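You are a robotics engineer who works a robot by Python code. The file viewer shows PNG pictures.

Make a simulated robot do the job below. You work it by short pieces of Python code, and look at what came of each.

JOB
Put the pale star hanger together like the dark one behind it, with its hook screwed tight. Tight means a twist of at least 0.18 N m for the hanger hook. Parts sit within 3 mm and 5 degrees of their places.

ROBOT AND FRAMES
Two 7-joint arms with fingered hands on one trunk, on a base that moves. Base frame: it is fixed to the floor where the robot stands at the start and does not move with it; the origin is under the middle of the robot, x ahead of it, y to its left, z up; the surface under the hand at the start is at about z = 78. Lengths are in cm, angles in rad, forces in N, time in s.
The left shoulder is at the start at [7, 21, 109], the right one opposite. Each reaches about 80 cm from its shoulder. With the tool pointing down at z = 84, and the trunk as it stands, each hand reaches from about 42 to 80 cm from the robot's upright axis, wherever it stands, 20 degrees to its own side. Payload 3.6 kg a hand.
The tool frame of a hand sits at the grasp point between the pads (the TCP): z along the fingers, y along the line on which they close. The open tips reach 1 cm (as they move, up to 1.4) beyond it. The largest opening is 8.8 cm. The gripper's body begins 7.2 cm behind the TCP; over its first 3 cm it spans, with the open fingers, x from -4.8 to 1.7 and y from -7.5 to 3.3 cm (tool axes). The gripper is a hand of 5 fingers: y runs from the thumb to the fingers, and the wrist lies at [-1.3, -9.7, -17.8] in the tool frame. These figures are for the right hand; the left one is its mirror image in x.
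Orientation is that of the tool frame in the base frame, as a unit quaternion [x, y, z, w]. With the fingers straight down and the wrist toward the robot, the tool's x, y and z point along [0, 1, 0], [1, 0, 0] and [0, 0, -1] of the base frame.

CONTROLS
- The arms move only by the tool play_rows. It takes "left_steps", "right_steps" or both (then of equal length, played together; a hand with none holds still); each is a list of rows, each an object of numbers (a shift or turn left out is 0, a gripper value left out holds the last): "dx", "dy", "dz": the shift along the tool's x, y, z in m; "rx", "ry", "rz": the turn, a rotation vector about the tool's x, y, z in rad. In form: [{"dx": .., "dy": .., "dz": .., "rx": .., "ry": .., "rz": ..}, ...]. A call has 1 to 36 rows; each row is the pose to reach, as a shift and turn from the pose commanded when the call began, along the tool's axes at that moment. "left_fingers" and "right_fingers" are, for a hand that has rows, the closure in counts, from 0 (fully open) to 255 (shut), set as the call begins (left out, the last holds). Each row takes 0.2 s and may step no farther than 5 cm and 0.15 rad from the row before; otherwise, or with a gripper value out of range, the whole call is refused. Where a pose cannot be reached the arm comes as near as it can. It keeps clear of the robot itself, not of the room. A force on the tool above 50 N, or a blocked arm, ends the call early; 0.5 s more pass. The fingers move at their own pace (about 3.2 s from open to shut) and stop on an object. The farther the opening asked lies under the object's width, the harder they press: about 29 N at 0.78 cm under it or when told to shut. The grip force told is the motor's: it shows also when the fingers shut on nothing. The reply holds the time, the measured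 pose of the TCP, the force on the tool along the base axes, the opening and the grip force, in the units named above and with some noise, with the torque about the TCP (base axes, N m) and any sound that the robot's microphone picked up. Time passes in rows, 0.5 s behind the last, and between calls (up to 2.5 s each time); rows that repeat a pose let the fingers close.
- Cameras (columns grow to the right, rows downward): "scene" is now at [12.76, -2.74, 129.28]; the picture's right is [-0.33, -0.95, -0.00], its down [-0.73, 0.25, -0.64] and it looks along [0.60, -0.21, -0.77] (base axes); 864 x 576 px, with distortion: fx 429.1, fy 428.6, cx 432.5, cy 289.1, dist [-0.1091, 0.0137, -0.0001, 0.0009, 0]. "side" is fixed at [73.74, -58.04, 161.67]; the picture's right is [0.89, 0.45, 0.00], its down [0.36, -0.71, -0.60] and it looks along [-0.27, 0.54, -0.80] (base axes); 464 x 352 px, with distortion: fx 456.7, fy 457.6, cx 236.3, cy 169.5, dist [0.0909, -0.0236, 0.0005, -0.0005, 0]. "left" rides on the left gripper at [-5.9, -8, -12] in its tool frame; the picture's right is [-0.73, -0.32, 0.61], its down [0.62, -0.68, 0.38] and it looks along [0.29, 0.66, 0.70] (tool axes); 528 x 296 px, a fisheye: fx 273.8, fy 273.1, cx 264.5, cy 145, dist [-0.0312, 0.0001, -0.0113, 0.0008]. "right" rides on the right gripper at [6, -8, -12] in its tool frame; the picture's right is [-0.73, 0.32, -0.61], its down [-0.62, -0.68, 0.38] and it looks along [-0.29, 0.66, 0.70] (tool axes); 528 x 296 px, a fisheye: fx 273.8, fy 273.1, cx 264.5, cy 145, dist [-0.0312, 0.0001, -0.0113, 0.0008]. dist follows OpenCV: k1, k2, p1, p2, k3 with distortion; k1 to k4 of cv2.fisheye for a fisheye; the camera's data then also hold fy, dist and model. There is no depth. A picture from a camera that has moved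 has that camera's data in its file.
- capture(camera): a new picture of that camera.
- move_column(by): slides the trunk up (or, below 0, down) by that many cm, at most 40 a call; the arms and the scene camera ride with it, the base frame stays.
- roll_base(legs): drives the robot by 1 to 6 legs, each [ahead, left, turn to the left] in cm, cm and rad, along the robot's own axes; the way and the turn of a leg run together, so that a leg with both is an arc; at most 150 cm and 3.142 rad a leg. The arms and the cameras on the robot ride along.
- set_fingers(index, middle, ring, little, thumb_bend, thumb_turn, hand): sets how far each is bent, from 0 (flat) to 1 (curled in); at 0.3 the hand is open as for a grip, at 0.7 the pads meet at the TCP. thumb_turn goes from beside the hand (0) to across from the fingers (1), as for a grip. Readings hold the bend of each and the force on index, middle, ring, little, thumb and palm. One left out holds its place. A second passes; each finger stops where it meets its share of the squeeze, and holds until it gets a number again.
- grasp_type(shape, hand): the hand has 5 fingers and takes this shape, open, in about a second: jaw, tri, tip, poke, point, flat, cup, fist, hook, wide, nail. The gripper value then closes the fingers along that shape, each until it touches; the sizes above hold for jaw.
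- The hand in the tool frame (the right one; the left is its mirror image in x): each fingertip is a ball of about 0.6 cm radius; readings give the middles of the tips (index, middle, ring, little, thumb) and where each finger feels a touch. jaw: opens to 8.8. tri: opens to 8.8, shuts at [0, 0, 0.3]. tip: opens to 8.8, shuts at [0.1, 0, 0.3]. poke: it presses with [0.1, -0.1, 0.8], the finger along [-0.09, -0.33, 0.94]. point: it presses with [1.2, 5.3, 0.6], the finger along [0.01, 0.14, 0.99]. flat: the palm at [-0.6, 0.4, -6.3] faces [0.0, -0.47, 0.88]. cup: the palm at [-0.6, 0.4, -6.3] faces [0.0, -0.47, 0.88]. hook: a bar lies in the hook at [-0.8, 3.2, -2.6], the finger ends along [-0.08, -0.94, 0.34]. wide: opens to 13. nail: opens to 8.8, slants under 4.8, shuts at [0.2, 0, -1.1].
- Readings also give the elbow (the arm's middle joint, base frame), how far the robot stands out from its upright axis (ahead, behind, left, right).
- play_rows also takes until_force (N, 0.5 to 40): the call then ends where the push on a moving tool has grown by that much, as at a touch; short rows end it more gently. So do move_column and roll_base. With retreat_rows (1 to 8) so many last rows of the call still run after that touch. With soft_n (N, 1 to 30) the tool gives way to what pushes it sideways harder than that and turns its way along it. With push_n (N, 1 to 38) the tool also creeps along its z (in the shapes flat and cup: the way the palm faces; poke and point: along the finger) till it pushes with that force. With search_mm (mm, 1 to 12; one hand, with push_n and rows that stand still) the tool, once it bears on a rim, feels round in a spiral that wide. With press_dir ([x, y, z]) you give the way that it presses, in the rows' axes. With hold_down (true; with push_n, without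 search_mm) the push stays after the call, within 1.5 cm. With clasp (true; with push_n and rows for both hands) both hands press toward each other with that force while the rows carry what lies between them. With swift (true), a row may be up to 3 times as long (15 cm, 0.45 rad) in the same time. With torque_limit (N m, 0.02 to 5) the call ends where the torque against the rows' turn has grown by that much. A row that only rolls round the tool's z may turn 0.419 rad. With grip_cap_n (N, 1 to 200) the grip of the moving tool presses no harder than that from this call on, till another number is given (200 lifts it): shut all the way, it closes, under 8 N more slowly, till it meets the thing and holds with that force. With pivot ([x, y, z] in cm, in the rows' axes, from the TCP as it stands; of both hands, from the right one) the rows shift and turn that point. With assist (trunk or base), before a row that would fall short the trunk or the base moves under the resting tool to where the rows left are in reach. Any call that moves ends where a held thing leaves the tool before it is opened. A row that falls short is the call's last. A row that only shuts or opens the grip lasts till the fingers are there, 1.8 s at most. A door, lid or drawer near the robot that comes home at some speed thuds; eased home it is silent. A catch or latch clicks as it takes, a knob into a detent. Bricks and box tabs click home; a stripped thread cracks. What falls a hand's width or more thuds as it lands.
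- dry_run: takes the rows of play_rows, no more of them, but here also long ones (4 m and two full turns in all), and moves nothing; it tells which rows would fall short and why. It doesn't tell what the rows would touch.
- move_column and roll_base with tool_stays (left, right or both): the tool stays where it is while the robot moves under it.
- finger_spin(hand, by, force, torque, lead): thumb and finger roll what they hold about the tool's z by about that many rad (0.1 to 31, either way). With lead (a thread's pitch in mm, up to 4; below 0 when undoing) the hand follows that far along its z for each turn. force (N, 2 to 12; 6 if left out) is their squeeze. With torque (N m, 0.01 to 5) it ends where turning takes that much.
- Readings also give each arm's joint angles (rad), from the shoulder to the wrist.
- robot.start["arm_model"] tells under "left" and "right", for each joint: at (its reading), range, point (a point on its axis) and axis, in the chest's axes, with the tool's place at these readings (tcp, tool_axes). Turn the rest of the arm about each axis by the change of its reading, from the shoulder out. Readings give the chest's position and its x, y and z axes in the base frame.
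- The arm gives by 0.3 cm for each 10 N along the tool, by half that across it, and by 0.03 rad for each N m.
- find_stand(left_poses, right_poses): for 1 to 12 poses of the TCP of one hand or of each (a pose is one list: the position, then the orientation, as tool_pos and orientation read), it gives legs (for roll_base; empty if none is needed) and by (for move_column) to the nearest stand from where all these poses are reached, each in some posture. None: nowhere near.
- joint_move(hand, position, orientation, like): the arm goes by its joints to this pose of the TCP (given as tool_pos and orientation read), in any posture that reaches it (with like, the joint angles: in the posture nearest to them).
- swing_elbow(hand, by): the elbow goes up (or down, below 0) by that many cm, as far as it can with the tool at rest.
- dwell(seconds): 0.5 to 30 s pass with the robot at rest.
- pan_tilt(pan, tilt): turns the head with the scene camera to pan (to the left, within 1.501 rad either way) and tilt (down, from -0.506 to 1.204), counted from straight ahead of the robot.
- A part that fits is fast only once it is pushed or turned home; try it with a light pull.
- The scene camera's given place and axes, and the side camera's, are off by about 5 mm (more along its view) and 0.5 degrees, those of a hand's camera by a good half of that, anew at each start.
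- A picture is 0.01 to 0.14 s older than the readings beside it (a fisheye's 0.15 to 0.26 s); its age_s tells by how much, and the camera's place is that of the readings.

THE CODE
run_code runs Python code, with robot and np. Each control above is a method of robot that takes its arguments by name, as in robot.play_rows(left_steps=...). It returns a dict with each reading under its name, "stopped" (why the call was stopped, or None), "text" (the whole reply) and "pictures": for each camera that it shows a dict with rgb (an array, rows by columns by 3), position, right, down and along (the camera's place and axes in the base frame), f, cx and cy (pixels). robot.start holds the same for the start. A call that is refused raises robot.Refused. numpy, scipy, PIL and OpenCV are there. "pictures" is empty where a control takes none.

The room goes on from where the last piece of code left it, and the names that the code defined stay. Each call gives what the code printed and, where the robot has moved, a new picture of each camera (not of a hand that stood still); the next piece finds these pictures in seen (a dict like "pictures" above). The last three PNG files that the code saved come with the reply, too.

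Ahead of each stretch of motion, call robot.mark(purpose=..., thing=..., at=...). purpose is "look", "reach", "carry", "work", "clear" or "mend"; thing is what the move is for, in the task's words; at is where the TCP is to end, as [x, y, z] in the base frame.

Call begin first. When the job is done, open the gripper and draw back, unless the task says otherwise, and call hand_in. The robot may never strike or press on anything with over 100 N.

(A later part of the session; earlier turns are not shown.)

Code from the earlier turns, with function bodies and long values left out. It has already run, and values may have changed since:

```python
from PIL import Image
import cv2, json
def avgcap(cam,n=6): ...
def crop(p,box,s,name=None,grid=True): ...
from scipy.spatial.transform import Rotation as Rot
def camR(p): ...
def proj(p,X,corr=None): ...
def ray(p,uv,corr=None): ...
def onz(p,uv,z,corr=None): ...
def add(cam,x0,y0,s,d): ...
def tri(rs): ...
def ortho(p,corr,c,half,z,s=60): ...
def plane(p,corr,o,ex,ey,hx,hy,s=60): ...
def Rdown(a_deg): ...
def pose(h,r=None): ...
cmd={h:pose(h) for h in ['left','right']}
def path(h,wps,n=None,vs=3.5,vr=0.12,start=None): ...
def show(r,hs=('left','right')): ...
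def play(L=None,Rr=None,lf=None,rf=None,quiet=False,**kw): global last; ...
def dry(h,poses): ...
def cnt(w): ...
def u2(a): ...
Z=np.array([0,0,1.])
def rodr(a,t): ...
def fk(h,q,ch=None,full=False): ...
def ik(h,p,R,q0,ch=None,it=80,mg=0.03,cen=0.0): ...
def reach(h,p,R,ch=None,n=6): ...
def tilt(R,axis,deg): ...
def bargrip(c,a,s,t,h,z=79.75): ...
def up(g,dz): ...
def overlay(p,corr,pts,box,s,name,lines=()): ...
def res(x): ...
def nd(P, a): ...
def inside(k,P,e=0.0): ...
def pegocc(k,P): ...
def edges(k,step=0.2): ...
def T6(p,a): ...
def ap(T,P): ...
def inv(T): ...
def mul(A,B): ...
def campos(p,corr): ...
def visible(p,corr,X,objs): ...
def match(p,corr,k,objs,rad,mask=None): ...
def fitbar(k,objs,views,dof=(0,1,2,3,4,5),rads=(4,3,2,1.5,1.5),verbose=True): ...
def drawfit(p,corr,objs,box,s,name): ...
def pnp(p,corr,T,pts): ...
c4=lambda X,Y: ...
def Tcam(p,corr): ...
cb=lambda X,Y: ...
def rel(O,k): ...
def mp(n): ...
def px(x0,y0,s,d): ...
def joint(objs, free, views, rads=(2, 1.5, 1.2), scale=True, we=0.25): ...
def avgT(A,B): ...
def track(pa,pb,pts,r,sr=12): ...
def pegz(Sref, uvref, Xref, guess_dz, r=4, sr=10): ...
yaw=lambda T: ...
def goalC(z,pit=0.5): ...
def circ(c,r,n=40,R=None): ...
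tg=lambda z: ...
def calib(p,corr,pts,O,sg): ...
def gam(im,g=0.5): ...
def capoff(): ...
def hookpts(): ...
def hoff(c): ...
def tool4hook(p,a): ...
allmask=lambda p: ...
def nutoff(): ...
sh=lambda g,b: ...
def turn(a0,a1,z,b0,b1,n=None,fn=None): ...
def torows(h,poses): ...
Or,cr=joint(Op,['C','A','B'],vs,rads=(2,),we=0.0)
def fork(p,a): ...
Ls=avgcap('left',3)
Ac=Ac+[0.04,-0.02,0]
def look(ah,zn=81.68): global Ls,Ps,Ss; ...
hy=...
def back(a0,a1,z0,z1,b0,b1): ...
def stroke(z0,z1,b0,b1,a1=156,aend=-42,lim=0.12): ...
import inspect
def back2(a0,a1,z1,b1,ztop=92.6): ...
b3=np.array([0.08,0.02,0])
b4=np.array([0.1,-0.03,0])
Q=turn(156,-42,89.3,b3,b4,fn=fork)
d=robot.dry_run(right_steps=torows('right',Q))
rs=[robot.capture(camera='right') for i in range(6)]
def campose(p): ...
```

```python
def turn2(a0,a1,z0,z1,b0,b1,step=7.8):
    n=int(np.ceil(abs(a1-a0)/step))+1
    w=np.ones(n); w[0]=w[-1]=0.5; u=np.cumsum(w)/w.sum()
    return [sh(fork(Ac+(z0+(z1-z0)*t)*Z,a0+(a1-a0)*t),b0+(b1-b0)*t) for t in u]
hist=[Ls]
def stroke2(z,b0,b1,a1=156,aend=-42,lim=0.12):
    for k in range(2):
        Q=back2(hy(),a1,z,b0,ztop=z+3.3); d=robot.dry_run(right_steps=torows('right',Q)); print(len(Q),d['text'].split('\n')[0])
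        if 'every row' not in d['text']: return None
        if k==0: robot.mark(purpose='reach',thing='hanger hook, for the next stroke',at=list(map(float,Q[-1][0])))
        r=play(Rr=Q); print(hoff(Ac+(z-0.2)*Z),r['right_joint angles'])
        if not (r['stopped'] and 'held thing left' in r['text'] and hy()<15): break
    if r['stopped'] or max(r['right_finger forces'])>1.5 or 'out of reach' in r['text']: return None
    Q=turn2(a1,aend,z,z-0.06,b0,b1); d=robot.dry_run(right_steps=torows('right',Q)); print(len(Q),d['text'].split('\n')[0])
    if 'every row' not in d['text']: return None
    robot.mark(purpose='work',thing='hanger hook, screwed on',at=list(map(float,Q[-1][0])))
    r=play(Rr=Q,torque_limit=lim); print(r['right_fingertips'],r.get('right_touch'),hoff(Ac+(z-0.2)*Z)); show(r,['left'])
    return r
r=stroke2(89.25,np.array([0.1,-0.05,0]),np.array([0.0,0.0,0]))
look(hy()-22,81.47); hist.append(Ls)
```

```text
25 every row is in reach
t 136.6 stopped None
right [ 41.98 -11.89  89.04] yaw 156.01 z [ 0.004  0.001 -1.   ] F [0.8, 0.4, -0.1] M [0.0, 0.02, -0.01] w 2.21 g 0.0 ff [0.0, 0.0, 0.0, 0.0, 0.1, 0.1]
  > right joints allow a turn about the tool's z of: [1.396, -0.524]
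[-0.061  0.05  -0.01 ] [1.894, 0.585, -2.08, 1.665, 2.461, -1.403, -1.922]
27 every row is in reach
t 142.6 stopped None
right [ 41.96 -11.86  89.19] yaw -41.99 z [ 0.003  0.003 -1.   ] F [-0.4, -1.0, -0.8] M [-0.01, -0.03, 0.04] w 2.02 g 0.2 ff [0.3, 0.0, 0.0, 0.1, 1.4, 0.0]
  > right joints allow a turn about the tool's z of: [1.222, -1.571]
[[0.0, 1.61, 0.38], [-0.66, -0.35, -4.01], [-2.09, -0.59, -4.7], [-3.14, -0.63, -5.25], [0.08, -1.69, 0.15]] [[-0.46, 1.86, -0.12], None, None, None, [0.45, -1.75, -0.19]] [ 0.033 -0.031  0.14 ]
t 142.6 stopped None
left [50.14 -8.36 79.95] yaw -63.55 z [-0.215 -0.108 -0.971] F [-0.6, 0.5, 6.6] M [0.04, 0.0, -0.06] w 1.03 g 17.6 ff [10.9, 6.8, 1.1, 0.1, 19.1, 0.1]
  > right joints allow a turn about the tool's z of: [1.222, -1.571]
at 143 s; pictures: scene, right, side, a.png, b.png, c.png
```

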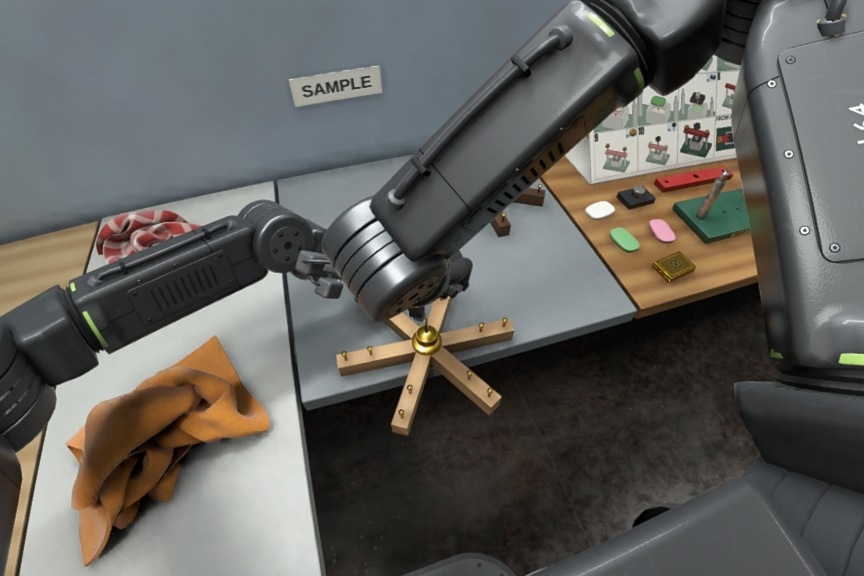

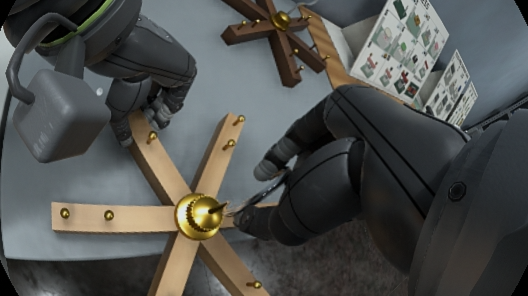

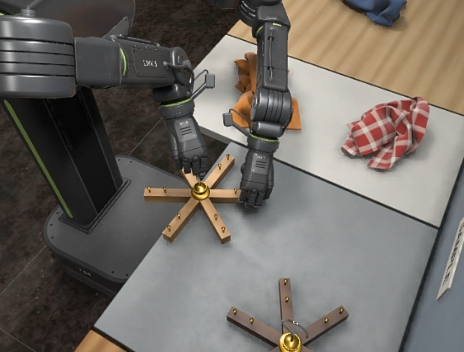

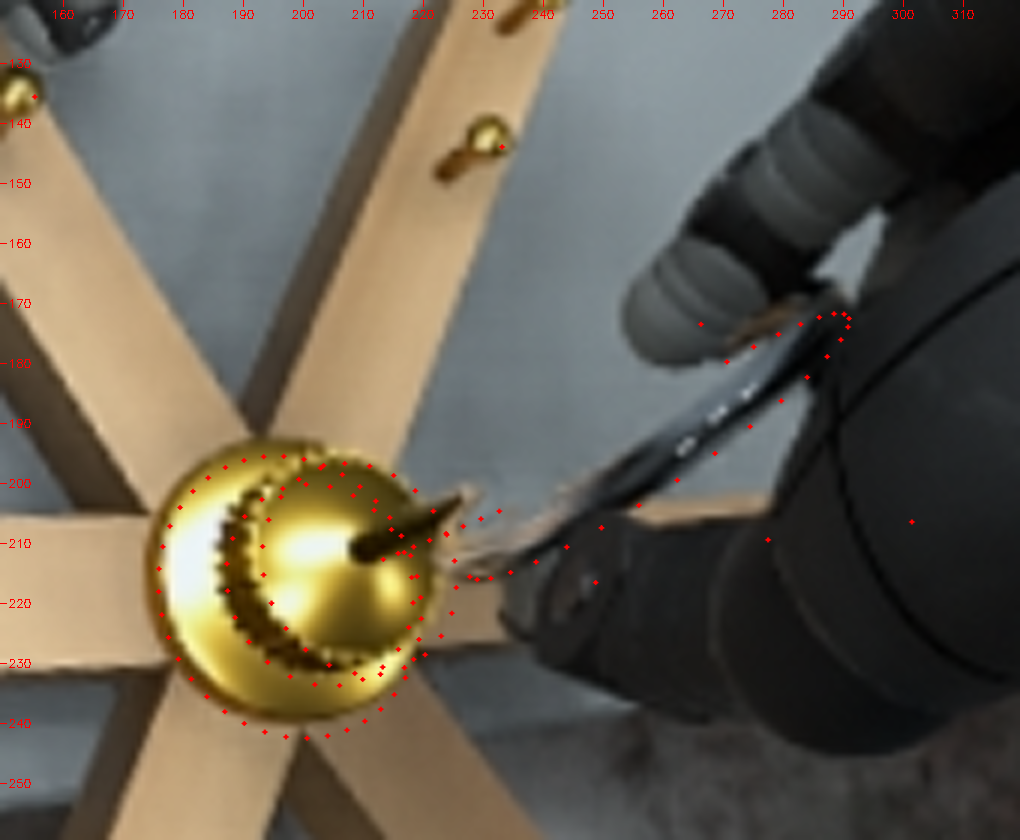

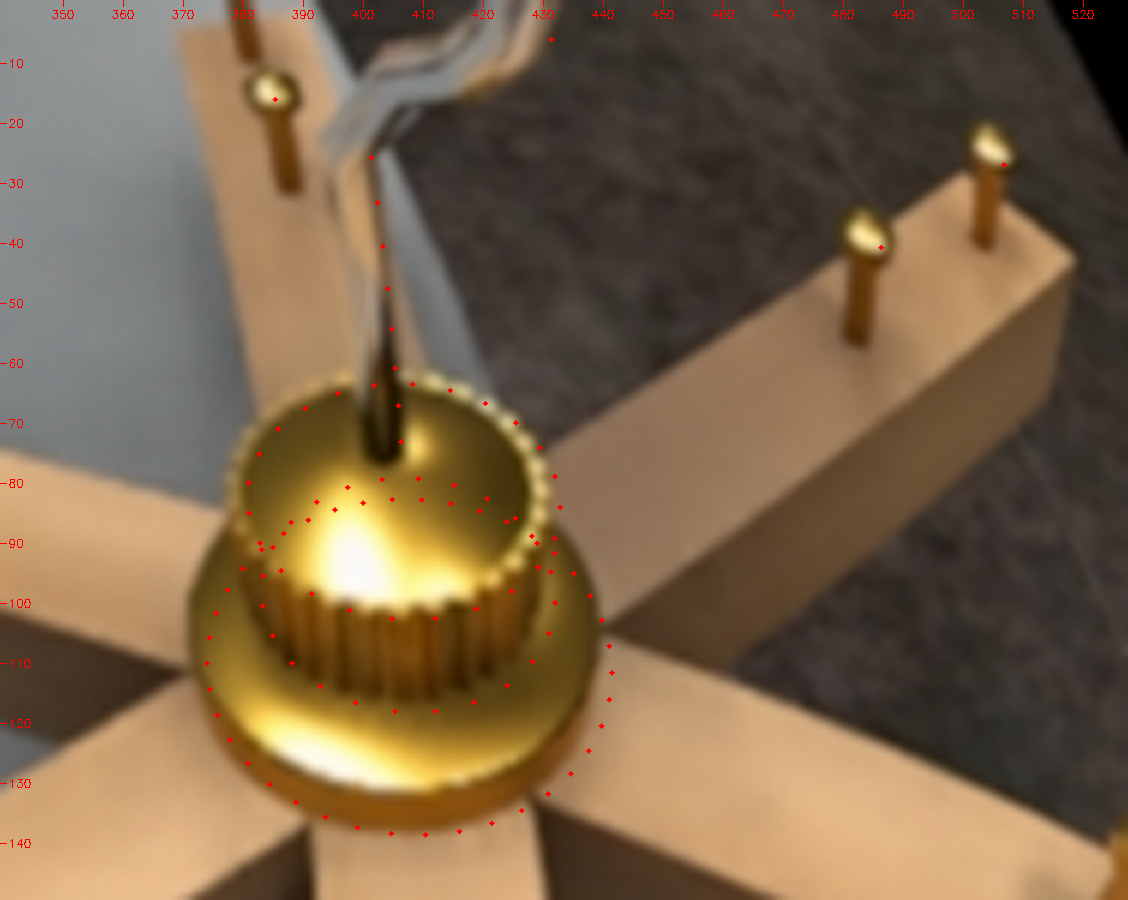

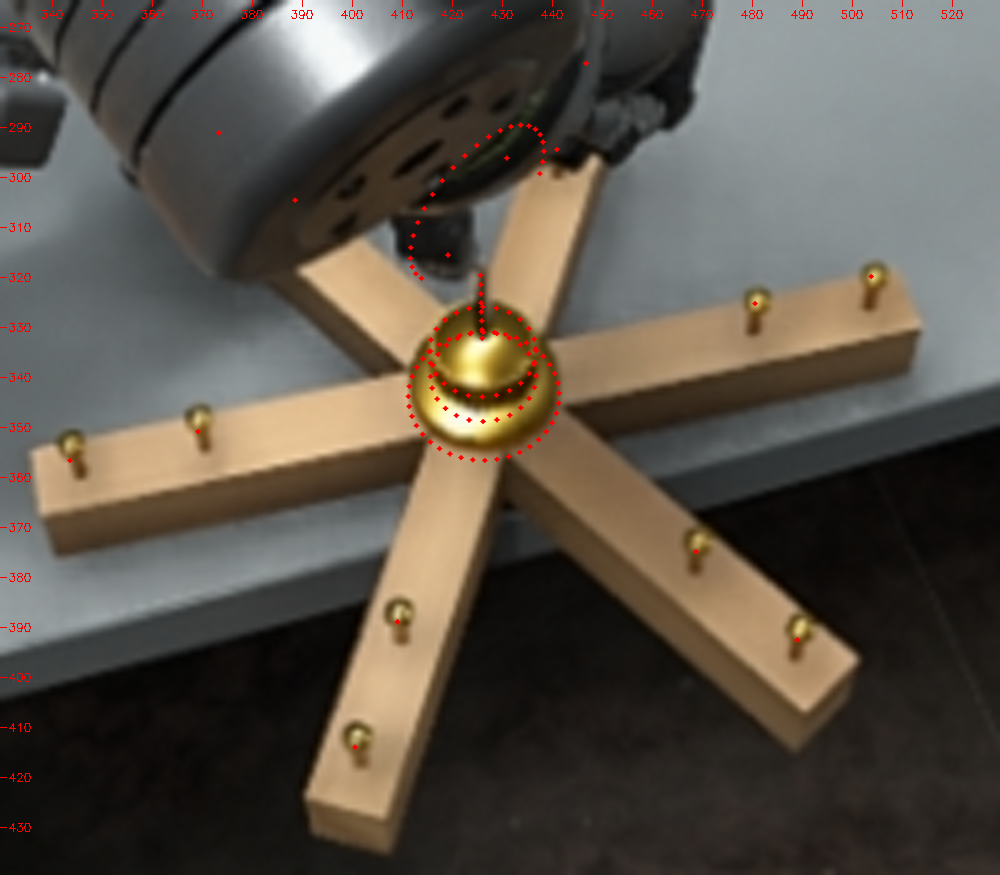

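```python
def stroke2(z,b0,b1,a1=156,aend=-42,lim=0.12,step=7.8):
    for k in range(2):
        Q=back2(hy(),a1,z,b0,ztop=z+3.3); d=robot.dry_run(right_steps=torows('right',Q)); print(len(Q),d['text'].split('\n')[0])
        if 'every row' not in d['text']: return None
        if k==0: robot.mark(purpose='reach',thing='hanger hook, for the next stroke',at=list(map(float,Q[-1][0])))
        r=play(Rr=Q); print(hoff(Ac+(z-0.2)*Z),r['right_joint angles'])
        if not (r['stopped'] and 'held thing left' in r['text'] and hy()<15): break
    if r['stopped'] or max(r['right_finger forces'])>1.5 or 'out of reach' in r['text']: return None
    Q=turn2(a1,aend,z,z-0.06,b0,b1,step); d=robot.dry_run(right_steps=torows('right',Q)); print(len(Q),d['text'].split('\n')[0])
    if 'every row' not in d['text']: return None
    robot.mark(purpose='work',thing='hanger hook, screwed on',at=list(map(float,Q[-1][0])))
    r=play(Rr=Q,torque_limit=lim); print(r['right_fingertips'],r.get('right_touch'),hoff(Ac+(z-0.2)*Z)); show(r,['left'])
    return r
r=stroke2(89.22,np.array([0.1,0.0,0]),np.array([0.0,-0.02,0]),lim=0.11,step=5.7)
look(hy()-22,81.41); hist.append(Ls)
```

```text
25 every row is in reach
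t 148.3 stopped None
right [ 42.03 -11.97  89.2 ] yaw 155.92 z [ 0.001  0.006 -1.   ] F [0.1, 0.6, 0.6] M [-0.02, 0.01, -0.02] w 1.8 g 0.0 ff [0.0, 0.0, 0.0, 0.0, 0.1, 0.1]
  > right joints allow a turn about the tool's z of: [1.396, -0.524]
[-0.113  0.128  0.181] [1.899, 0.583, -2.089, 1.662, 2.473, -1.401, -1.93]
36 every row is in reach
t 156.0 stopped None
right [ 42.02 -11.91  89.16] yaw -42.10 z [-0.001  0.002 -1.   ] F [-0.8, -0.9, 0.2] M [0.01, 0.02, 0.06] w 1.87 g 0.0 ff [0.3, 0.0, 0.0, 0.0, 1.6, 0.0]
  > right joints allow a turn about the tool's z of: [1.222, -1.571]
[[0.0, 1.61, 0.38], [-0.8, -0.44, -3.95], [-2.09, -0.59, -4.7], [-3.14, -0.63, -5.25], [-0.08, -1.66, 0.28]] [None, None, None, None, [0.59, -1.85, -0.15]] [ 0.03  -0.109  0.14 ]
t 156.0 stopped None
left [50.06 -8.41 79.9 ] yaw -63.55 z [-0.215 -0.108 -0.971] F [0.1, 0.5, 6.6] M [0.02, 0.0, -0.05] w 1.02 g 17.3 ff [10.7, 7.0, 1.0, 0.0, 18.9, 0.1]
  > right joints allow a turn about the tool's z of: [1.222, -1.571]
at 156 s; pictures: scene, side, a.png, b.png, c.png
```

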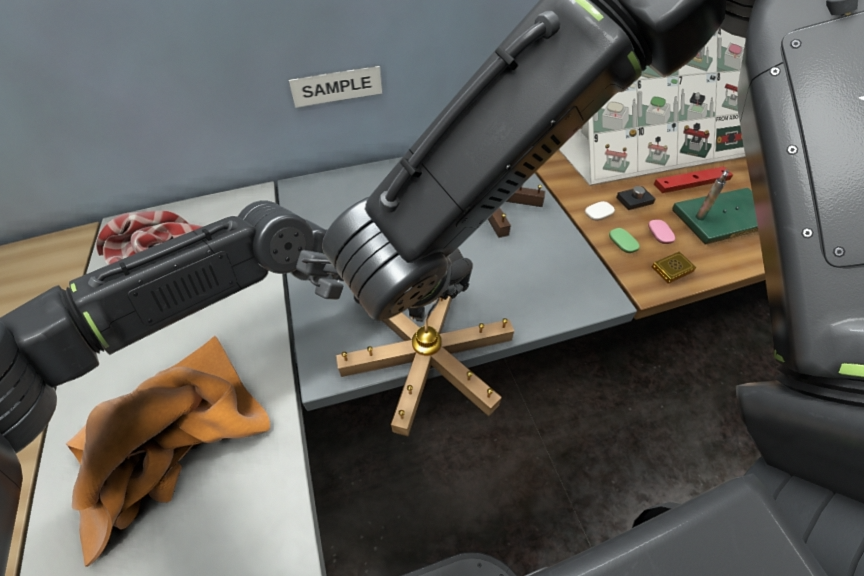

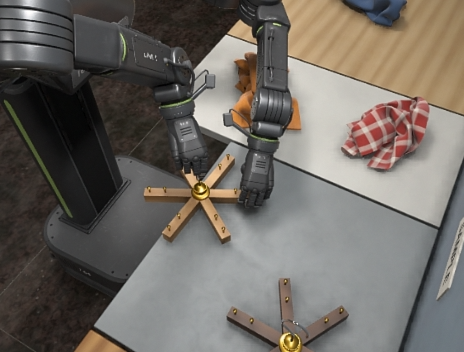

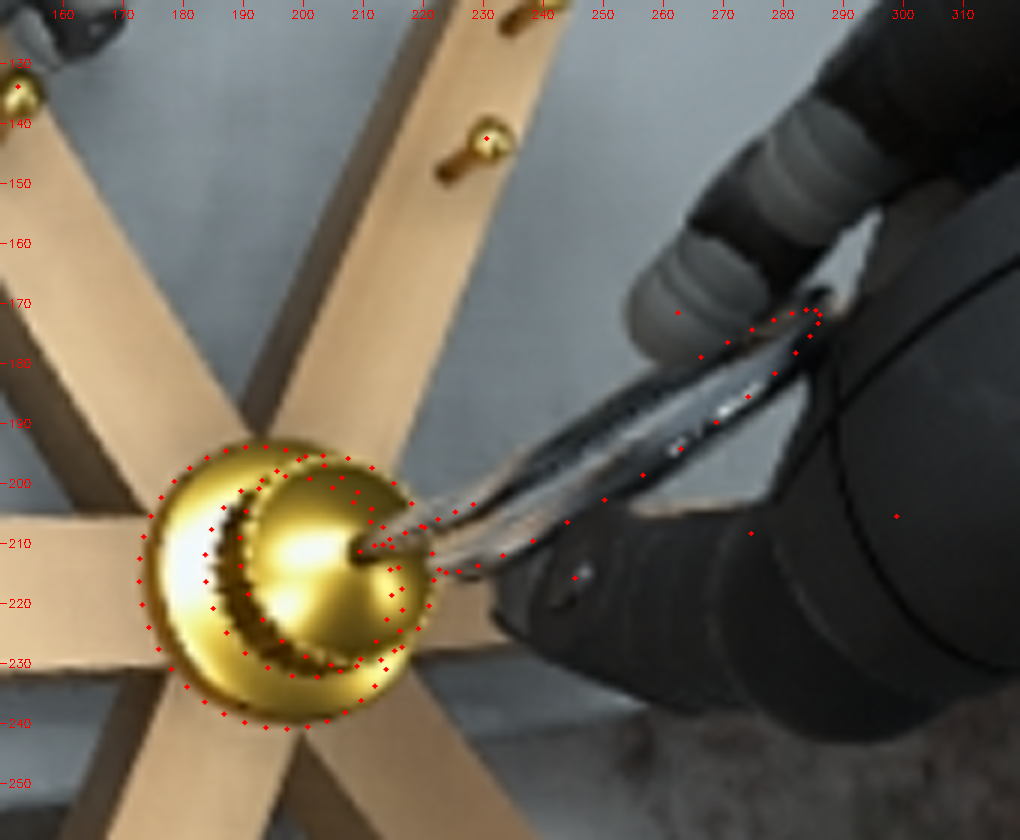

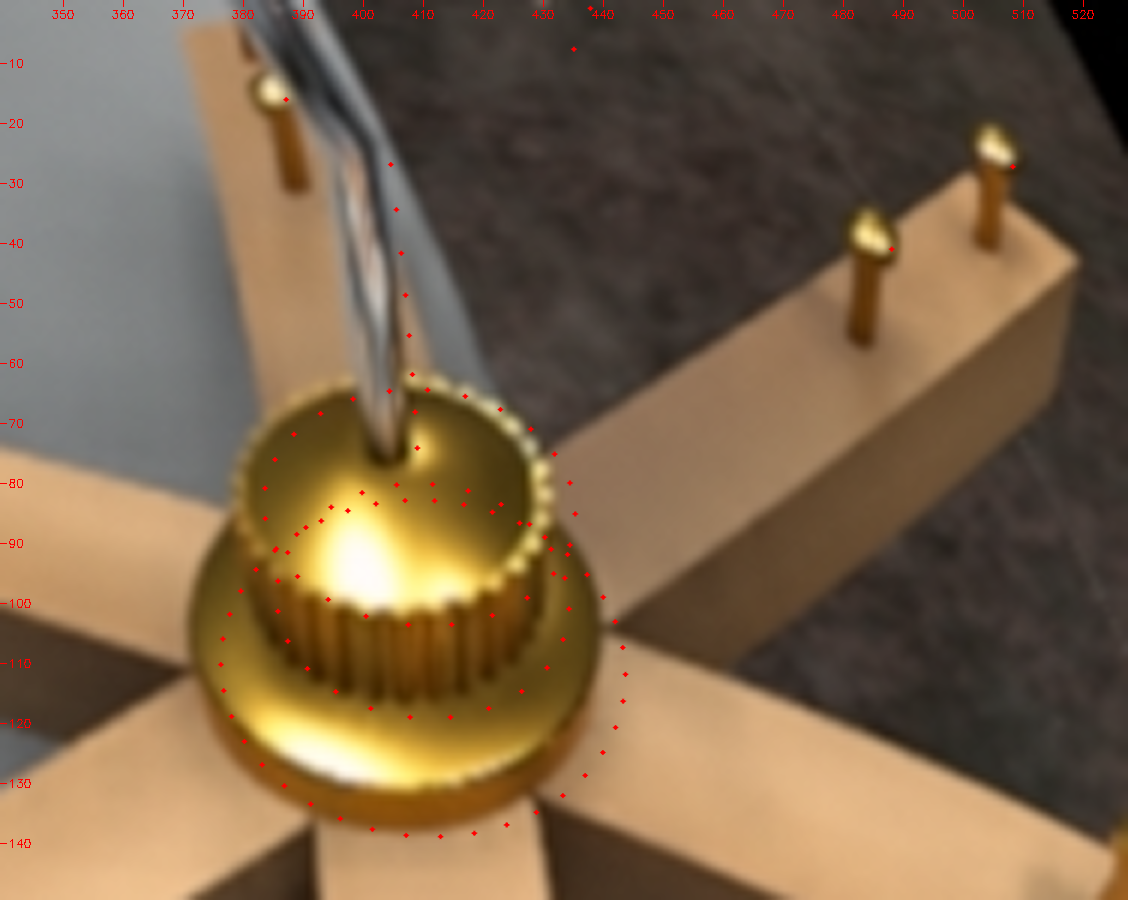

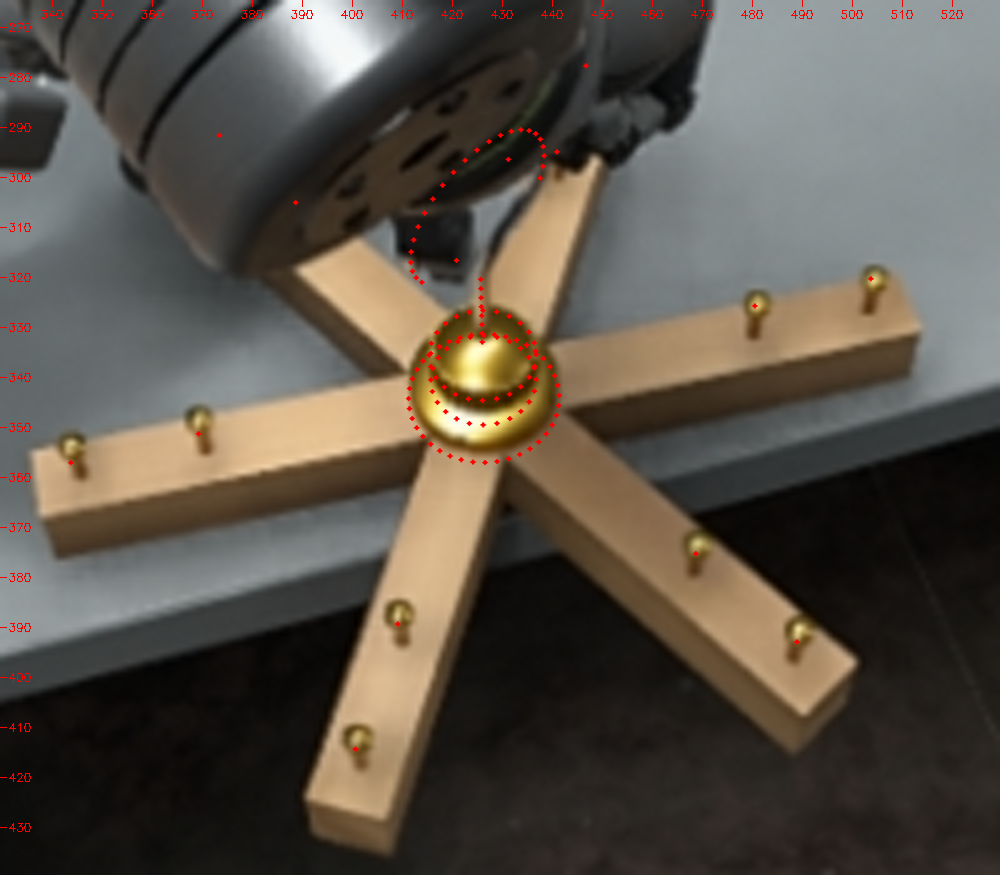

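```python
r=stroke2(89.17,np.array([0.1,0.04,0]),np.array([-0.02,-0.04,0]),lim=0.11,step=5.7)
look(hy()-22,81.38); hist.append(Ls)
Image.fromarray(np.hstack([crop(h,(365,50,450,145),4) for h in hist])).save('c.png')
```

```text
25 every row is in reach
t 161.5 stopped None
right [ 42.21 -11.77  89.14] yaw 156.08 z [-0.001  0.004 -1.   ] F [-0.4, 0.2, 0.3] M [0.0, 0.0, -0.01] w 1.94 g 0.2 ff [0.0, 0.0, 0.0, 0.0, 0.1, 0.0]
  > right joints allow a turn about the tool's z of: [1.396, -0.524]
[0.142 0.211 0.17 ] [1.892, 0.579, -2.082, 1.653, 2.47, -1.408, -1.93]
36 every row is in reach
t 169.3 stopped None
right [ 41.99 -11.92  88.95] yaw -41.84 z [ 0.005  0.002 -1.   ] F [-0.4, -2.9, -0.5] M [-0.03, -0.02, 0.04] w 2.12 g 0.1 ff [0.0, 0.0, 0.0, 0.1, 1.8, 0.0]
  > right joints allow a turn about the tool's z of: [1.222, -1.571]
[[0.01, 1.6, 0.22], [-0.73, -0.33, -4.05], [-2.09, -0.59, -4.7], [-3.14, -0.63, -5.25], [0.02, -1.66, 0.24]] [None, None, None, None, [0.48, -1.79, -0.17]] [ 0.059 -0.094 -0.02 ]
t 169.3 stopped None
left [50.07 -8.4  79.88] yaw -63.54 z [-0.217 -0.11  -0.97 ] F [1.8, 0.8, 7.0] M [0.04, 0.05, -0.05] w 1.03 g 17.9 ff [10.3, 6.6, 1.0, 0.0, 18.4, 0.0]
  > right joints allow a turn about the tool's z of: [1.222, -1.571]
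at 169 s; pictures: scene, side, a.png, b.png, c.png
```

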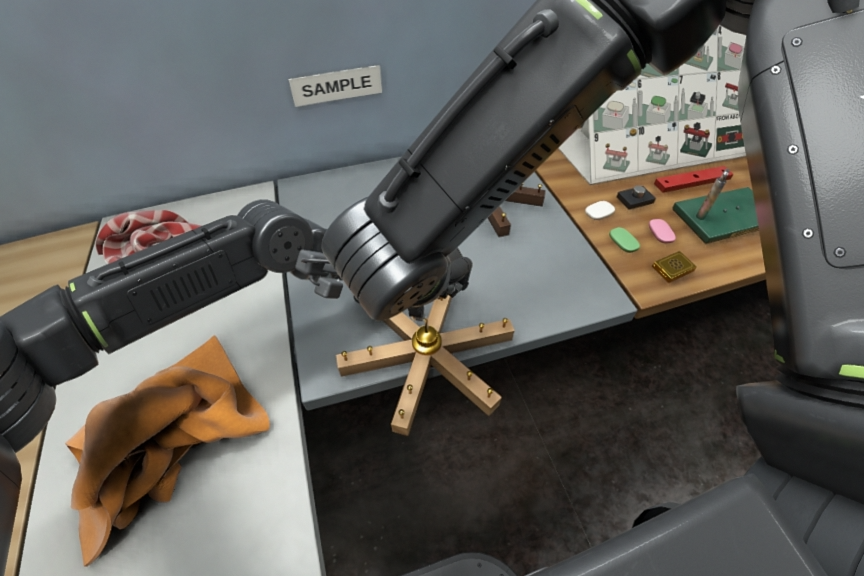

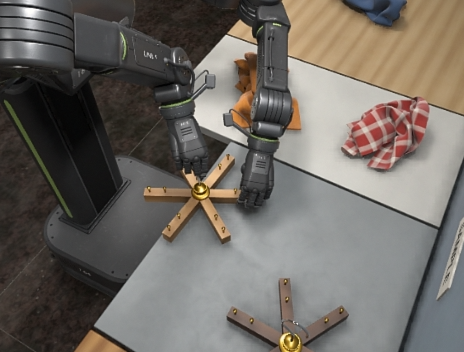

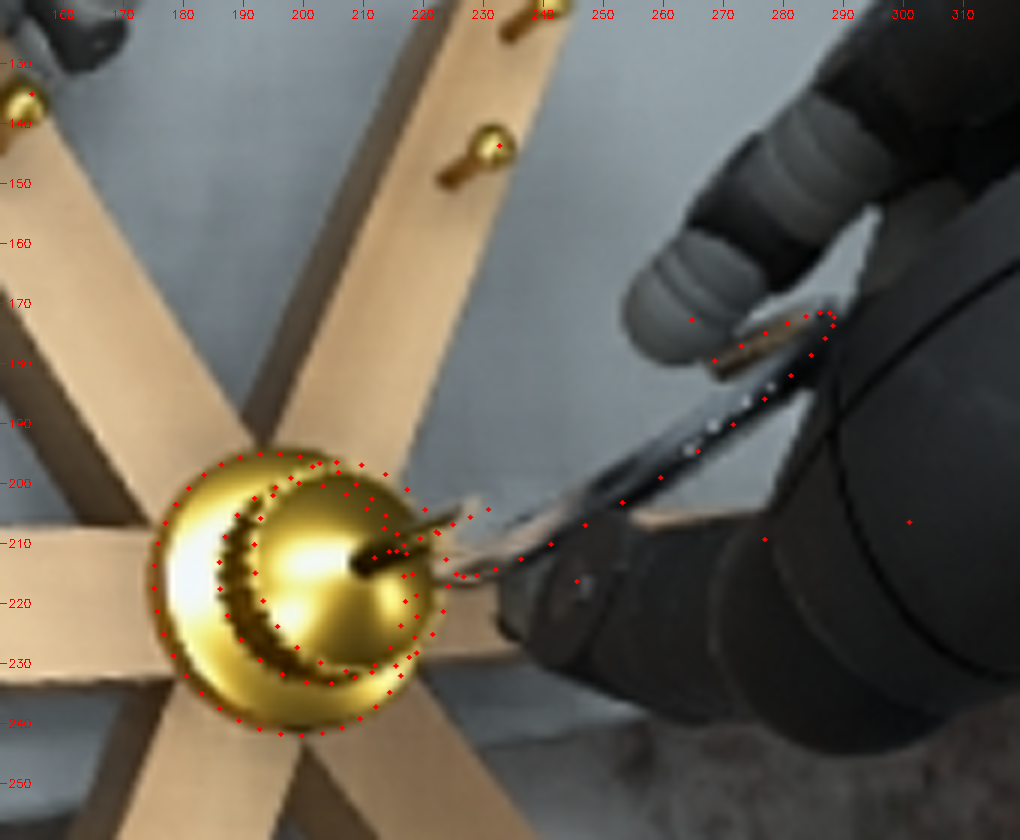

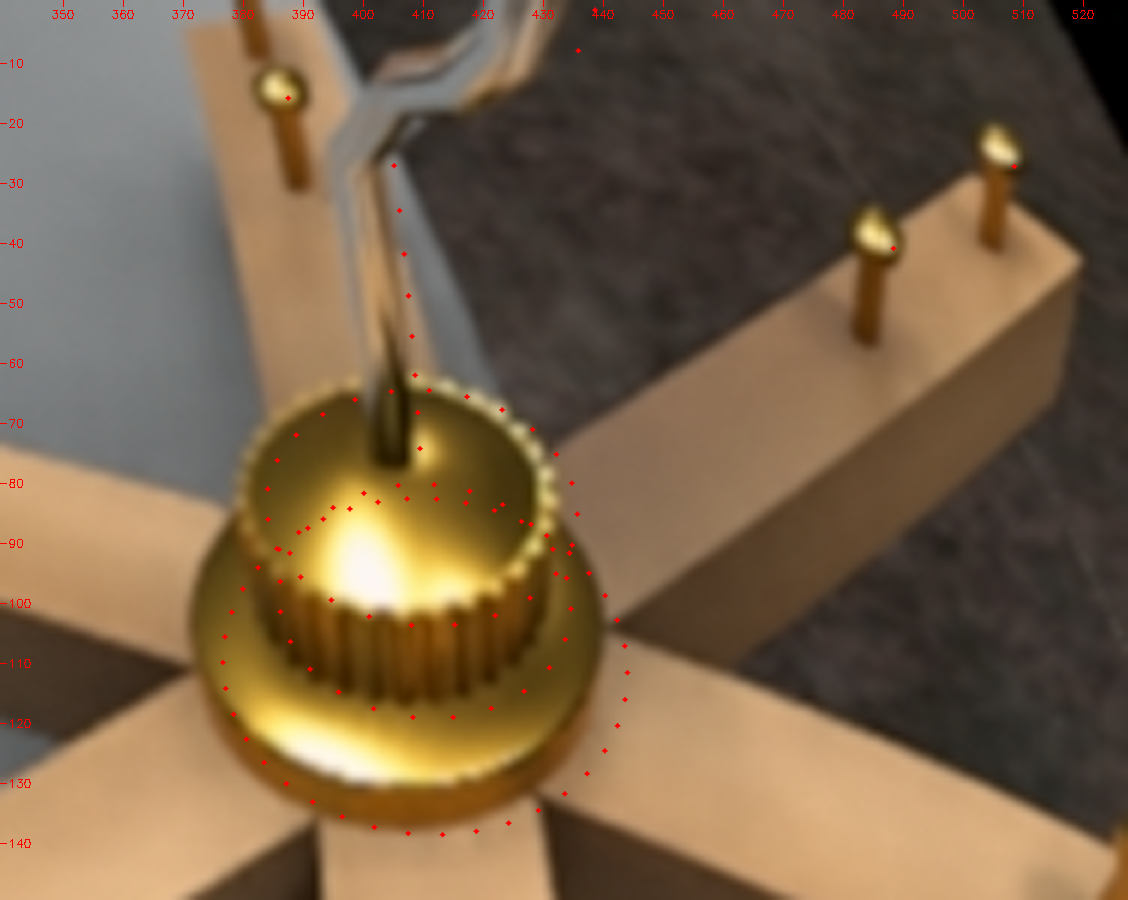

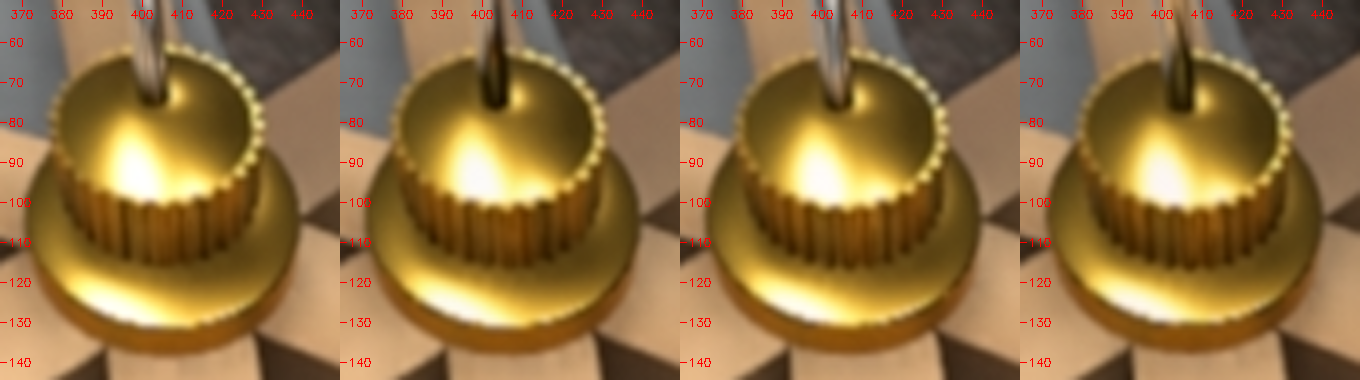

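```python
def fork(p,a):
    R=Rdown(a); return (np.array(p,float)-R.apply([0.06,-0.05,0]),R)
r=stroke2(89.17,np.array([0.05,0.0,0]),np.array([-0.03,-0.06,0]),lim=0.11,step=5.7)
look(hy()-22,81.37); hist.append(Ls)
Image.fromarray(np.hstack([crop(h,(365,50,450,145),4) for h in hist[-4:]])).save('c.png')
```

```text
25 every row is in reach
t 174.8 stopped None
right [ 41.97 -11.74  89.25] yaw 156.08 z [-0.002  0.003 -1.   ] F [1.0, 0.0, 0.1] M [0.01, 0.0, 0.0] w 2.11 g 0.0 ff [0.1, 0.1, 0.0, 0.0, 0.1, 0.0]
  > right joints allow a turn about the tool's z of: [1.396, -0.524]
[ 0.072 -0.021  0.28 ] [1.888, 0.586, -2.072, 1.667, 2.461, -1.407, -1.918]
36 every row is in reach
t 182.6 stopped None
right [ 41.95 -12.03  88.96] yaw -42.10 z [-0.001  0.002 -1.   ] F [-0.3, -1.8, -1.4] M [0.0, 0.01, 0.02] w 2.11 g 0.0 ff [0.2, 0.0, 0.1, 0.0, 1.5, 0.0]
  > right joints allow a turn about the tool's z of: [1.222, -1.571]
[[0.01, 1.7, 0.36], [-0.73, -0.33, -4.05], [-2.09, -0.59, -4.7], [-3.14, -0.63, -5.25], [-0.01, -1.68, 0.21]] [None, None, None, None, [0.5, -1.81, -0.19]] [ 0.167 -0.138 -0.01 ]
t 182.6 stopped None
left [50.06 -8.38 79.86] yaw -63.69 z [-0.215 -0.107 -0.971] F [0.9, -0.3, 7.0] M [0.0, -0.05, -0.07] w 1.12 g 18.0 ff [12.3, 5.9, 1.8, 0.0, 18.9, 0.0]
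  > right joints allow a turn about the tool's z of: [1.222, -1.571]
at 183 s; pictures: scene, side, a.png, b.png, c.png
```

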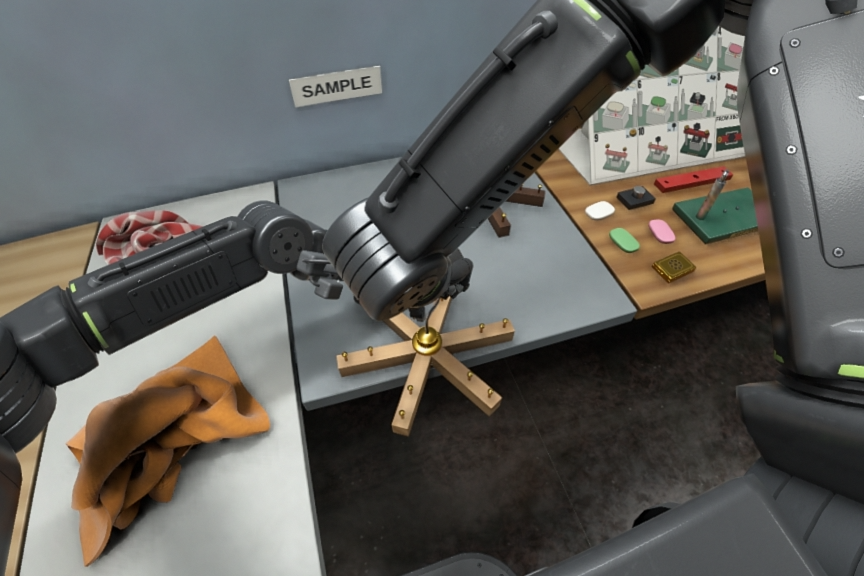

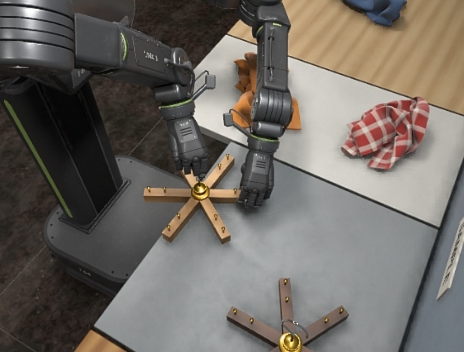

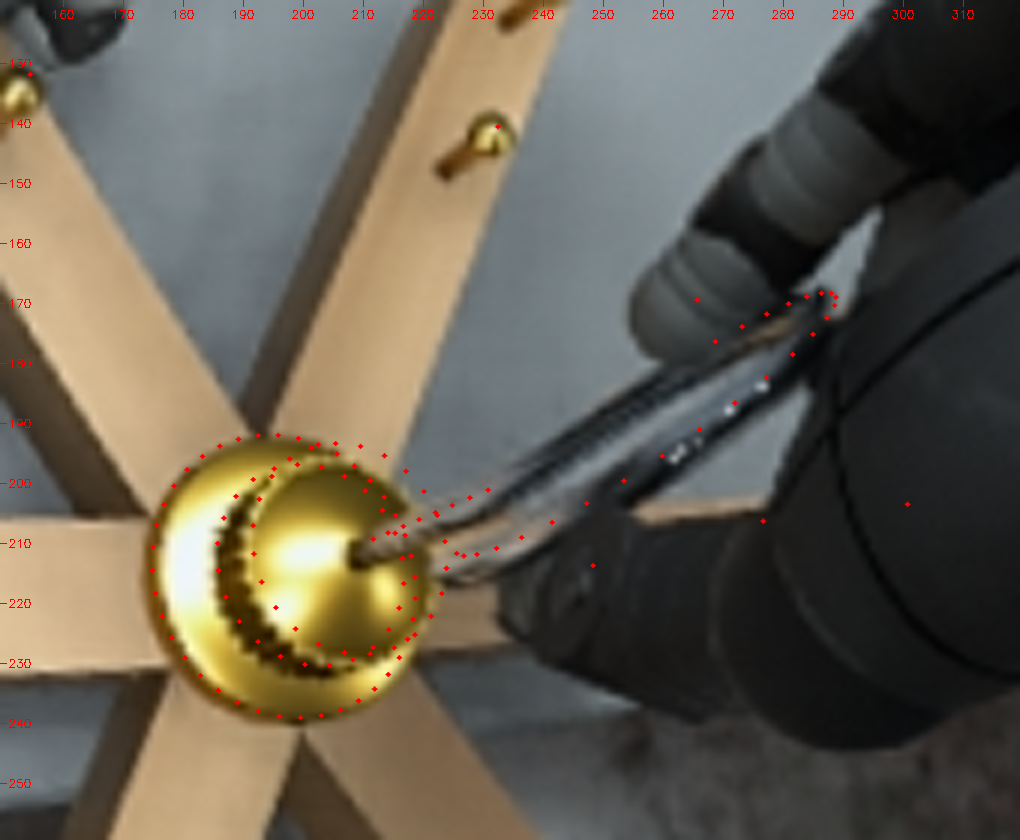

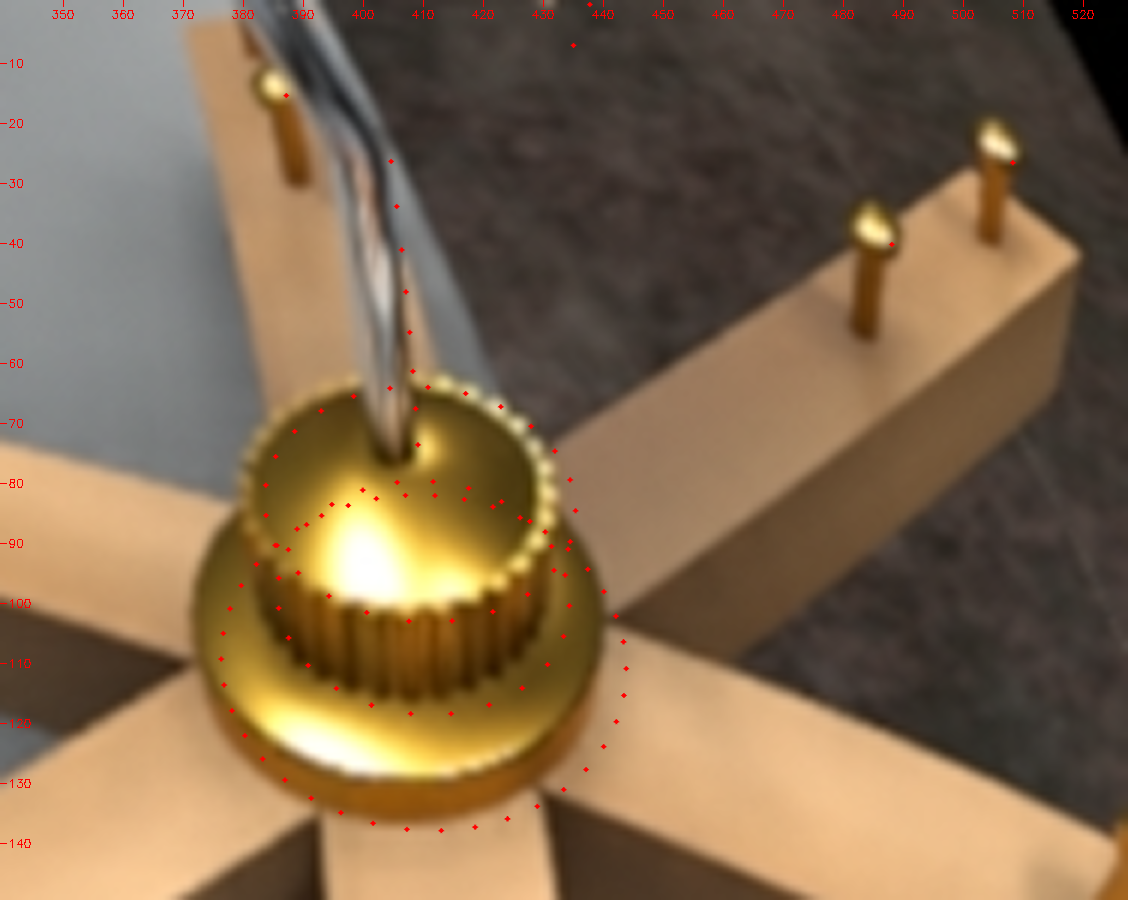

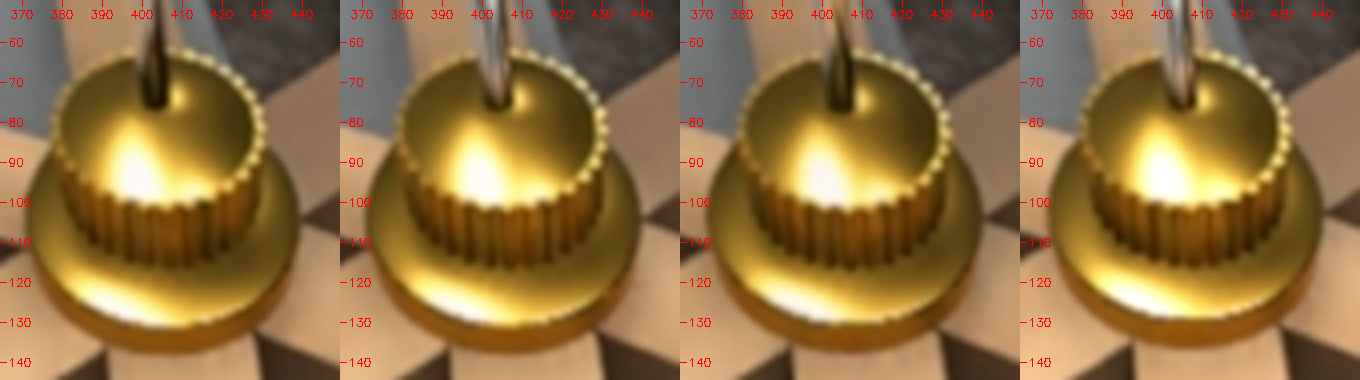

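```python
def tm(a,b,box,s=8,m=4):
    A=cv2.resize(a['rgb'],None,fx=s,fy=s,interpolation=cv2.INTER_CUBIC).astype(np.float32); B=cv2.resize(b['rgb'],None,fx=s,fy=s,interpolation=cv2.INTER_CUBIC).astype(np.float32)
    x0,y0,x1,y1=[v*s for v in box]
    res=cv2.matchTemplate(B[y0-m*s:y1+m*s,x0-m*s:x1+m*s],A[y0:y1,x0:x1],cv2.TM_CCOEFF_NORMED)
    _,v,_,l=cv2.minMaxLoc(res); return np.array(l)/s-m
for h in hist:
    n=tm(hist[0],h,(383,78,428,106)); c=tm(hist[0],h,(380,128,436,143)); w=tm(hist[0],h,(440,70,470,115))
    print(n,c,w,n-c)
print(proj(Ls,np.array([Ac+82.7*Z,Ac+82.6*Z]),cr[1]))
```

```text
[0. 0.] [0. 0.] [0. 0.] [0. 0.]
[0.5   0.625] [ 0.    -0.125] [0.25  0.125] [0.5  0.75]
[1.125 1.   ] [ 0.625 -0.375] [1. 0.] [0.5   1.375]
[1.75  1.375] [ 1.   -0.75] [ 1.5   -0.125] [0.75  2.125]
[2.   0.75] [ 1.25 -2.  ] [ 1.625 -1.375] [0.75 2.75]
[[409.445  80.323]
 [409.514  81.724]]
at 183 s; pictures: none, as the robot has not moved
```

```python
r=stroke2(89.12,np.array([0.05,0.0,0]),np.array([-0.06,-0.06,0]),lim=0.11,step=5.7)
look(hy()-22,81.32); hist.append(Ls)
n=tm(hist[0],Ls,(383,78,428,106)); c=tm(hist[0],Ls,(380,128,436,143)); print(n,c,n-c)
```

```text
25 every row is in reach
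t 188.0 stopped None
right [ 42.   -11.83  89.07] yaw 156.08 z [-0.005  0.004 -1.   ] F [0.4, 0.3, 0.2] M [0.0, 0.01, 0.03] w 2.17 g 0.0 ff [0.0, 0.1, 0.0, 0.0, 0.0, 0.0]
  > right joints allow a turn about the tool's z of: [1.396, -0.524]
[0.002 0.043 0.15 ] [1.89, 0.583, -2.077, 1.658, 2.466, -1.412, -1.925]
36 every row is in reach
t 195.7 stopped None
right [ 42.05 -11.91  89.09] yaw -41.95 z [ 0.001  0.003 -1.   ] F [0.4, -2.1, 0.2] M [-0.02, -0.01, -0.02] w 1.66 g 0.1 ff [0.4, 0.0, 0.1, 0.0, 1.3, 0.1]
  > right joints allow a turn about the tool's z of: [1.222, -1.571]
[[-0.05, 1.68, 0.39], [-0.86, -0.38, -3.96], [-2.09, -0.59, -4.7], [-3.14, -0.63, -5.25], [0.01, -1.77, 0.27]] [[-0.53, 1.84, 0.06], None, None, None, [0.57, -1.79, -0.07]] [ 0.01  -0.132  0.17 ]
t 195.7 stopped None
left [50.12 -8.37 79.93] yaw -63.80 z [-0.216 -0.107 -0.971] F [-0.3, -1.0, 6.3] M [0.04, -0.04, -0.05] w 1.1 g 17.9 ff [11.3, 5.7, 2.5, 0.0, 19.4, 0.0]
  > right joints allow a turn about the tool's z of: [1.222, -1.571]
[0.5   1.875] [-0.125 -1.25 ] [0.625 3.125]
at 196 s; pictures: scene, right, side, a.png, b.png, c.png
```

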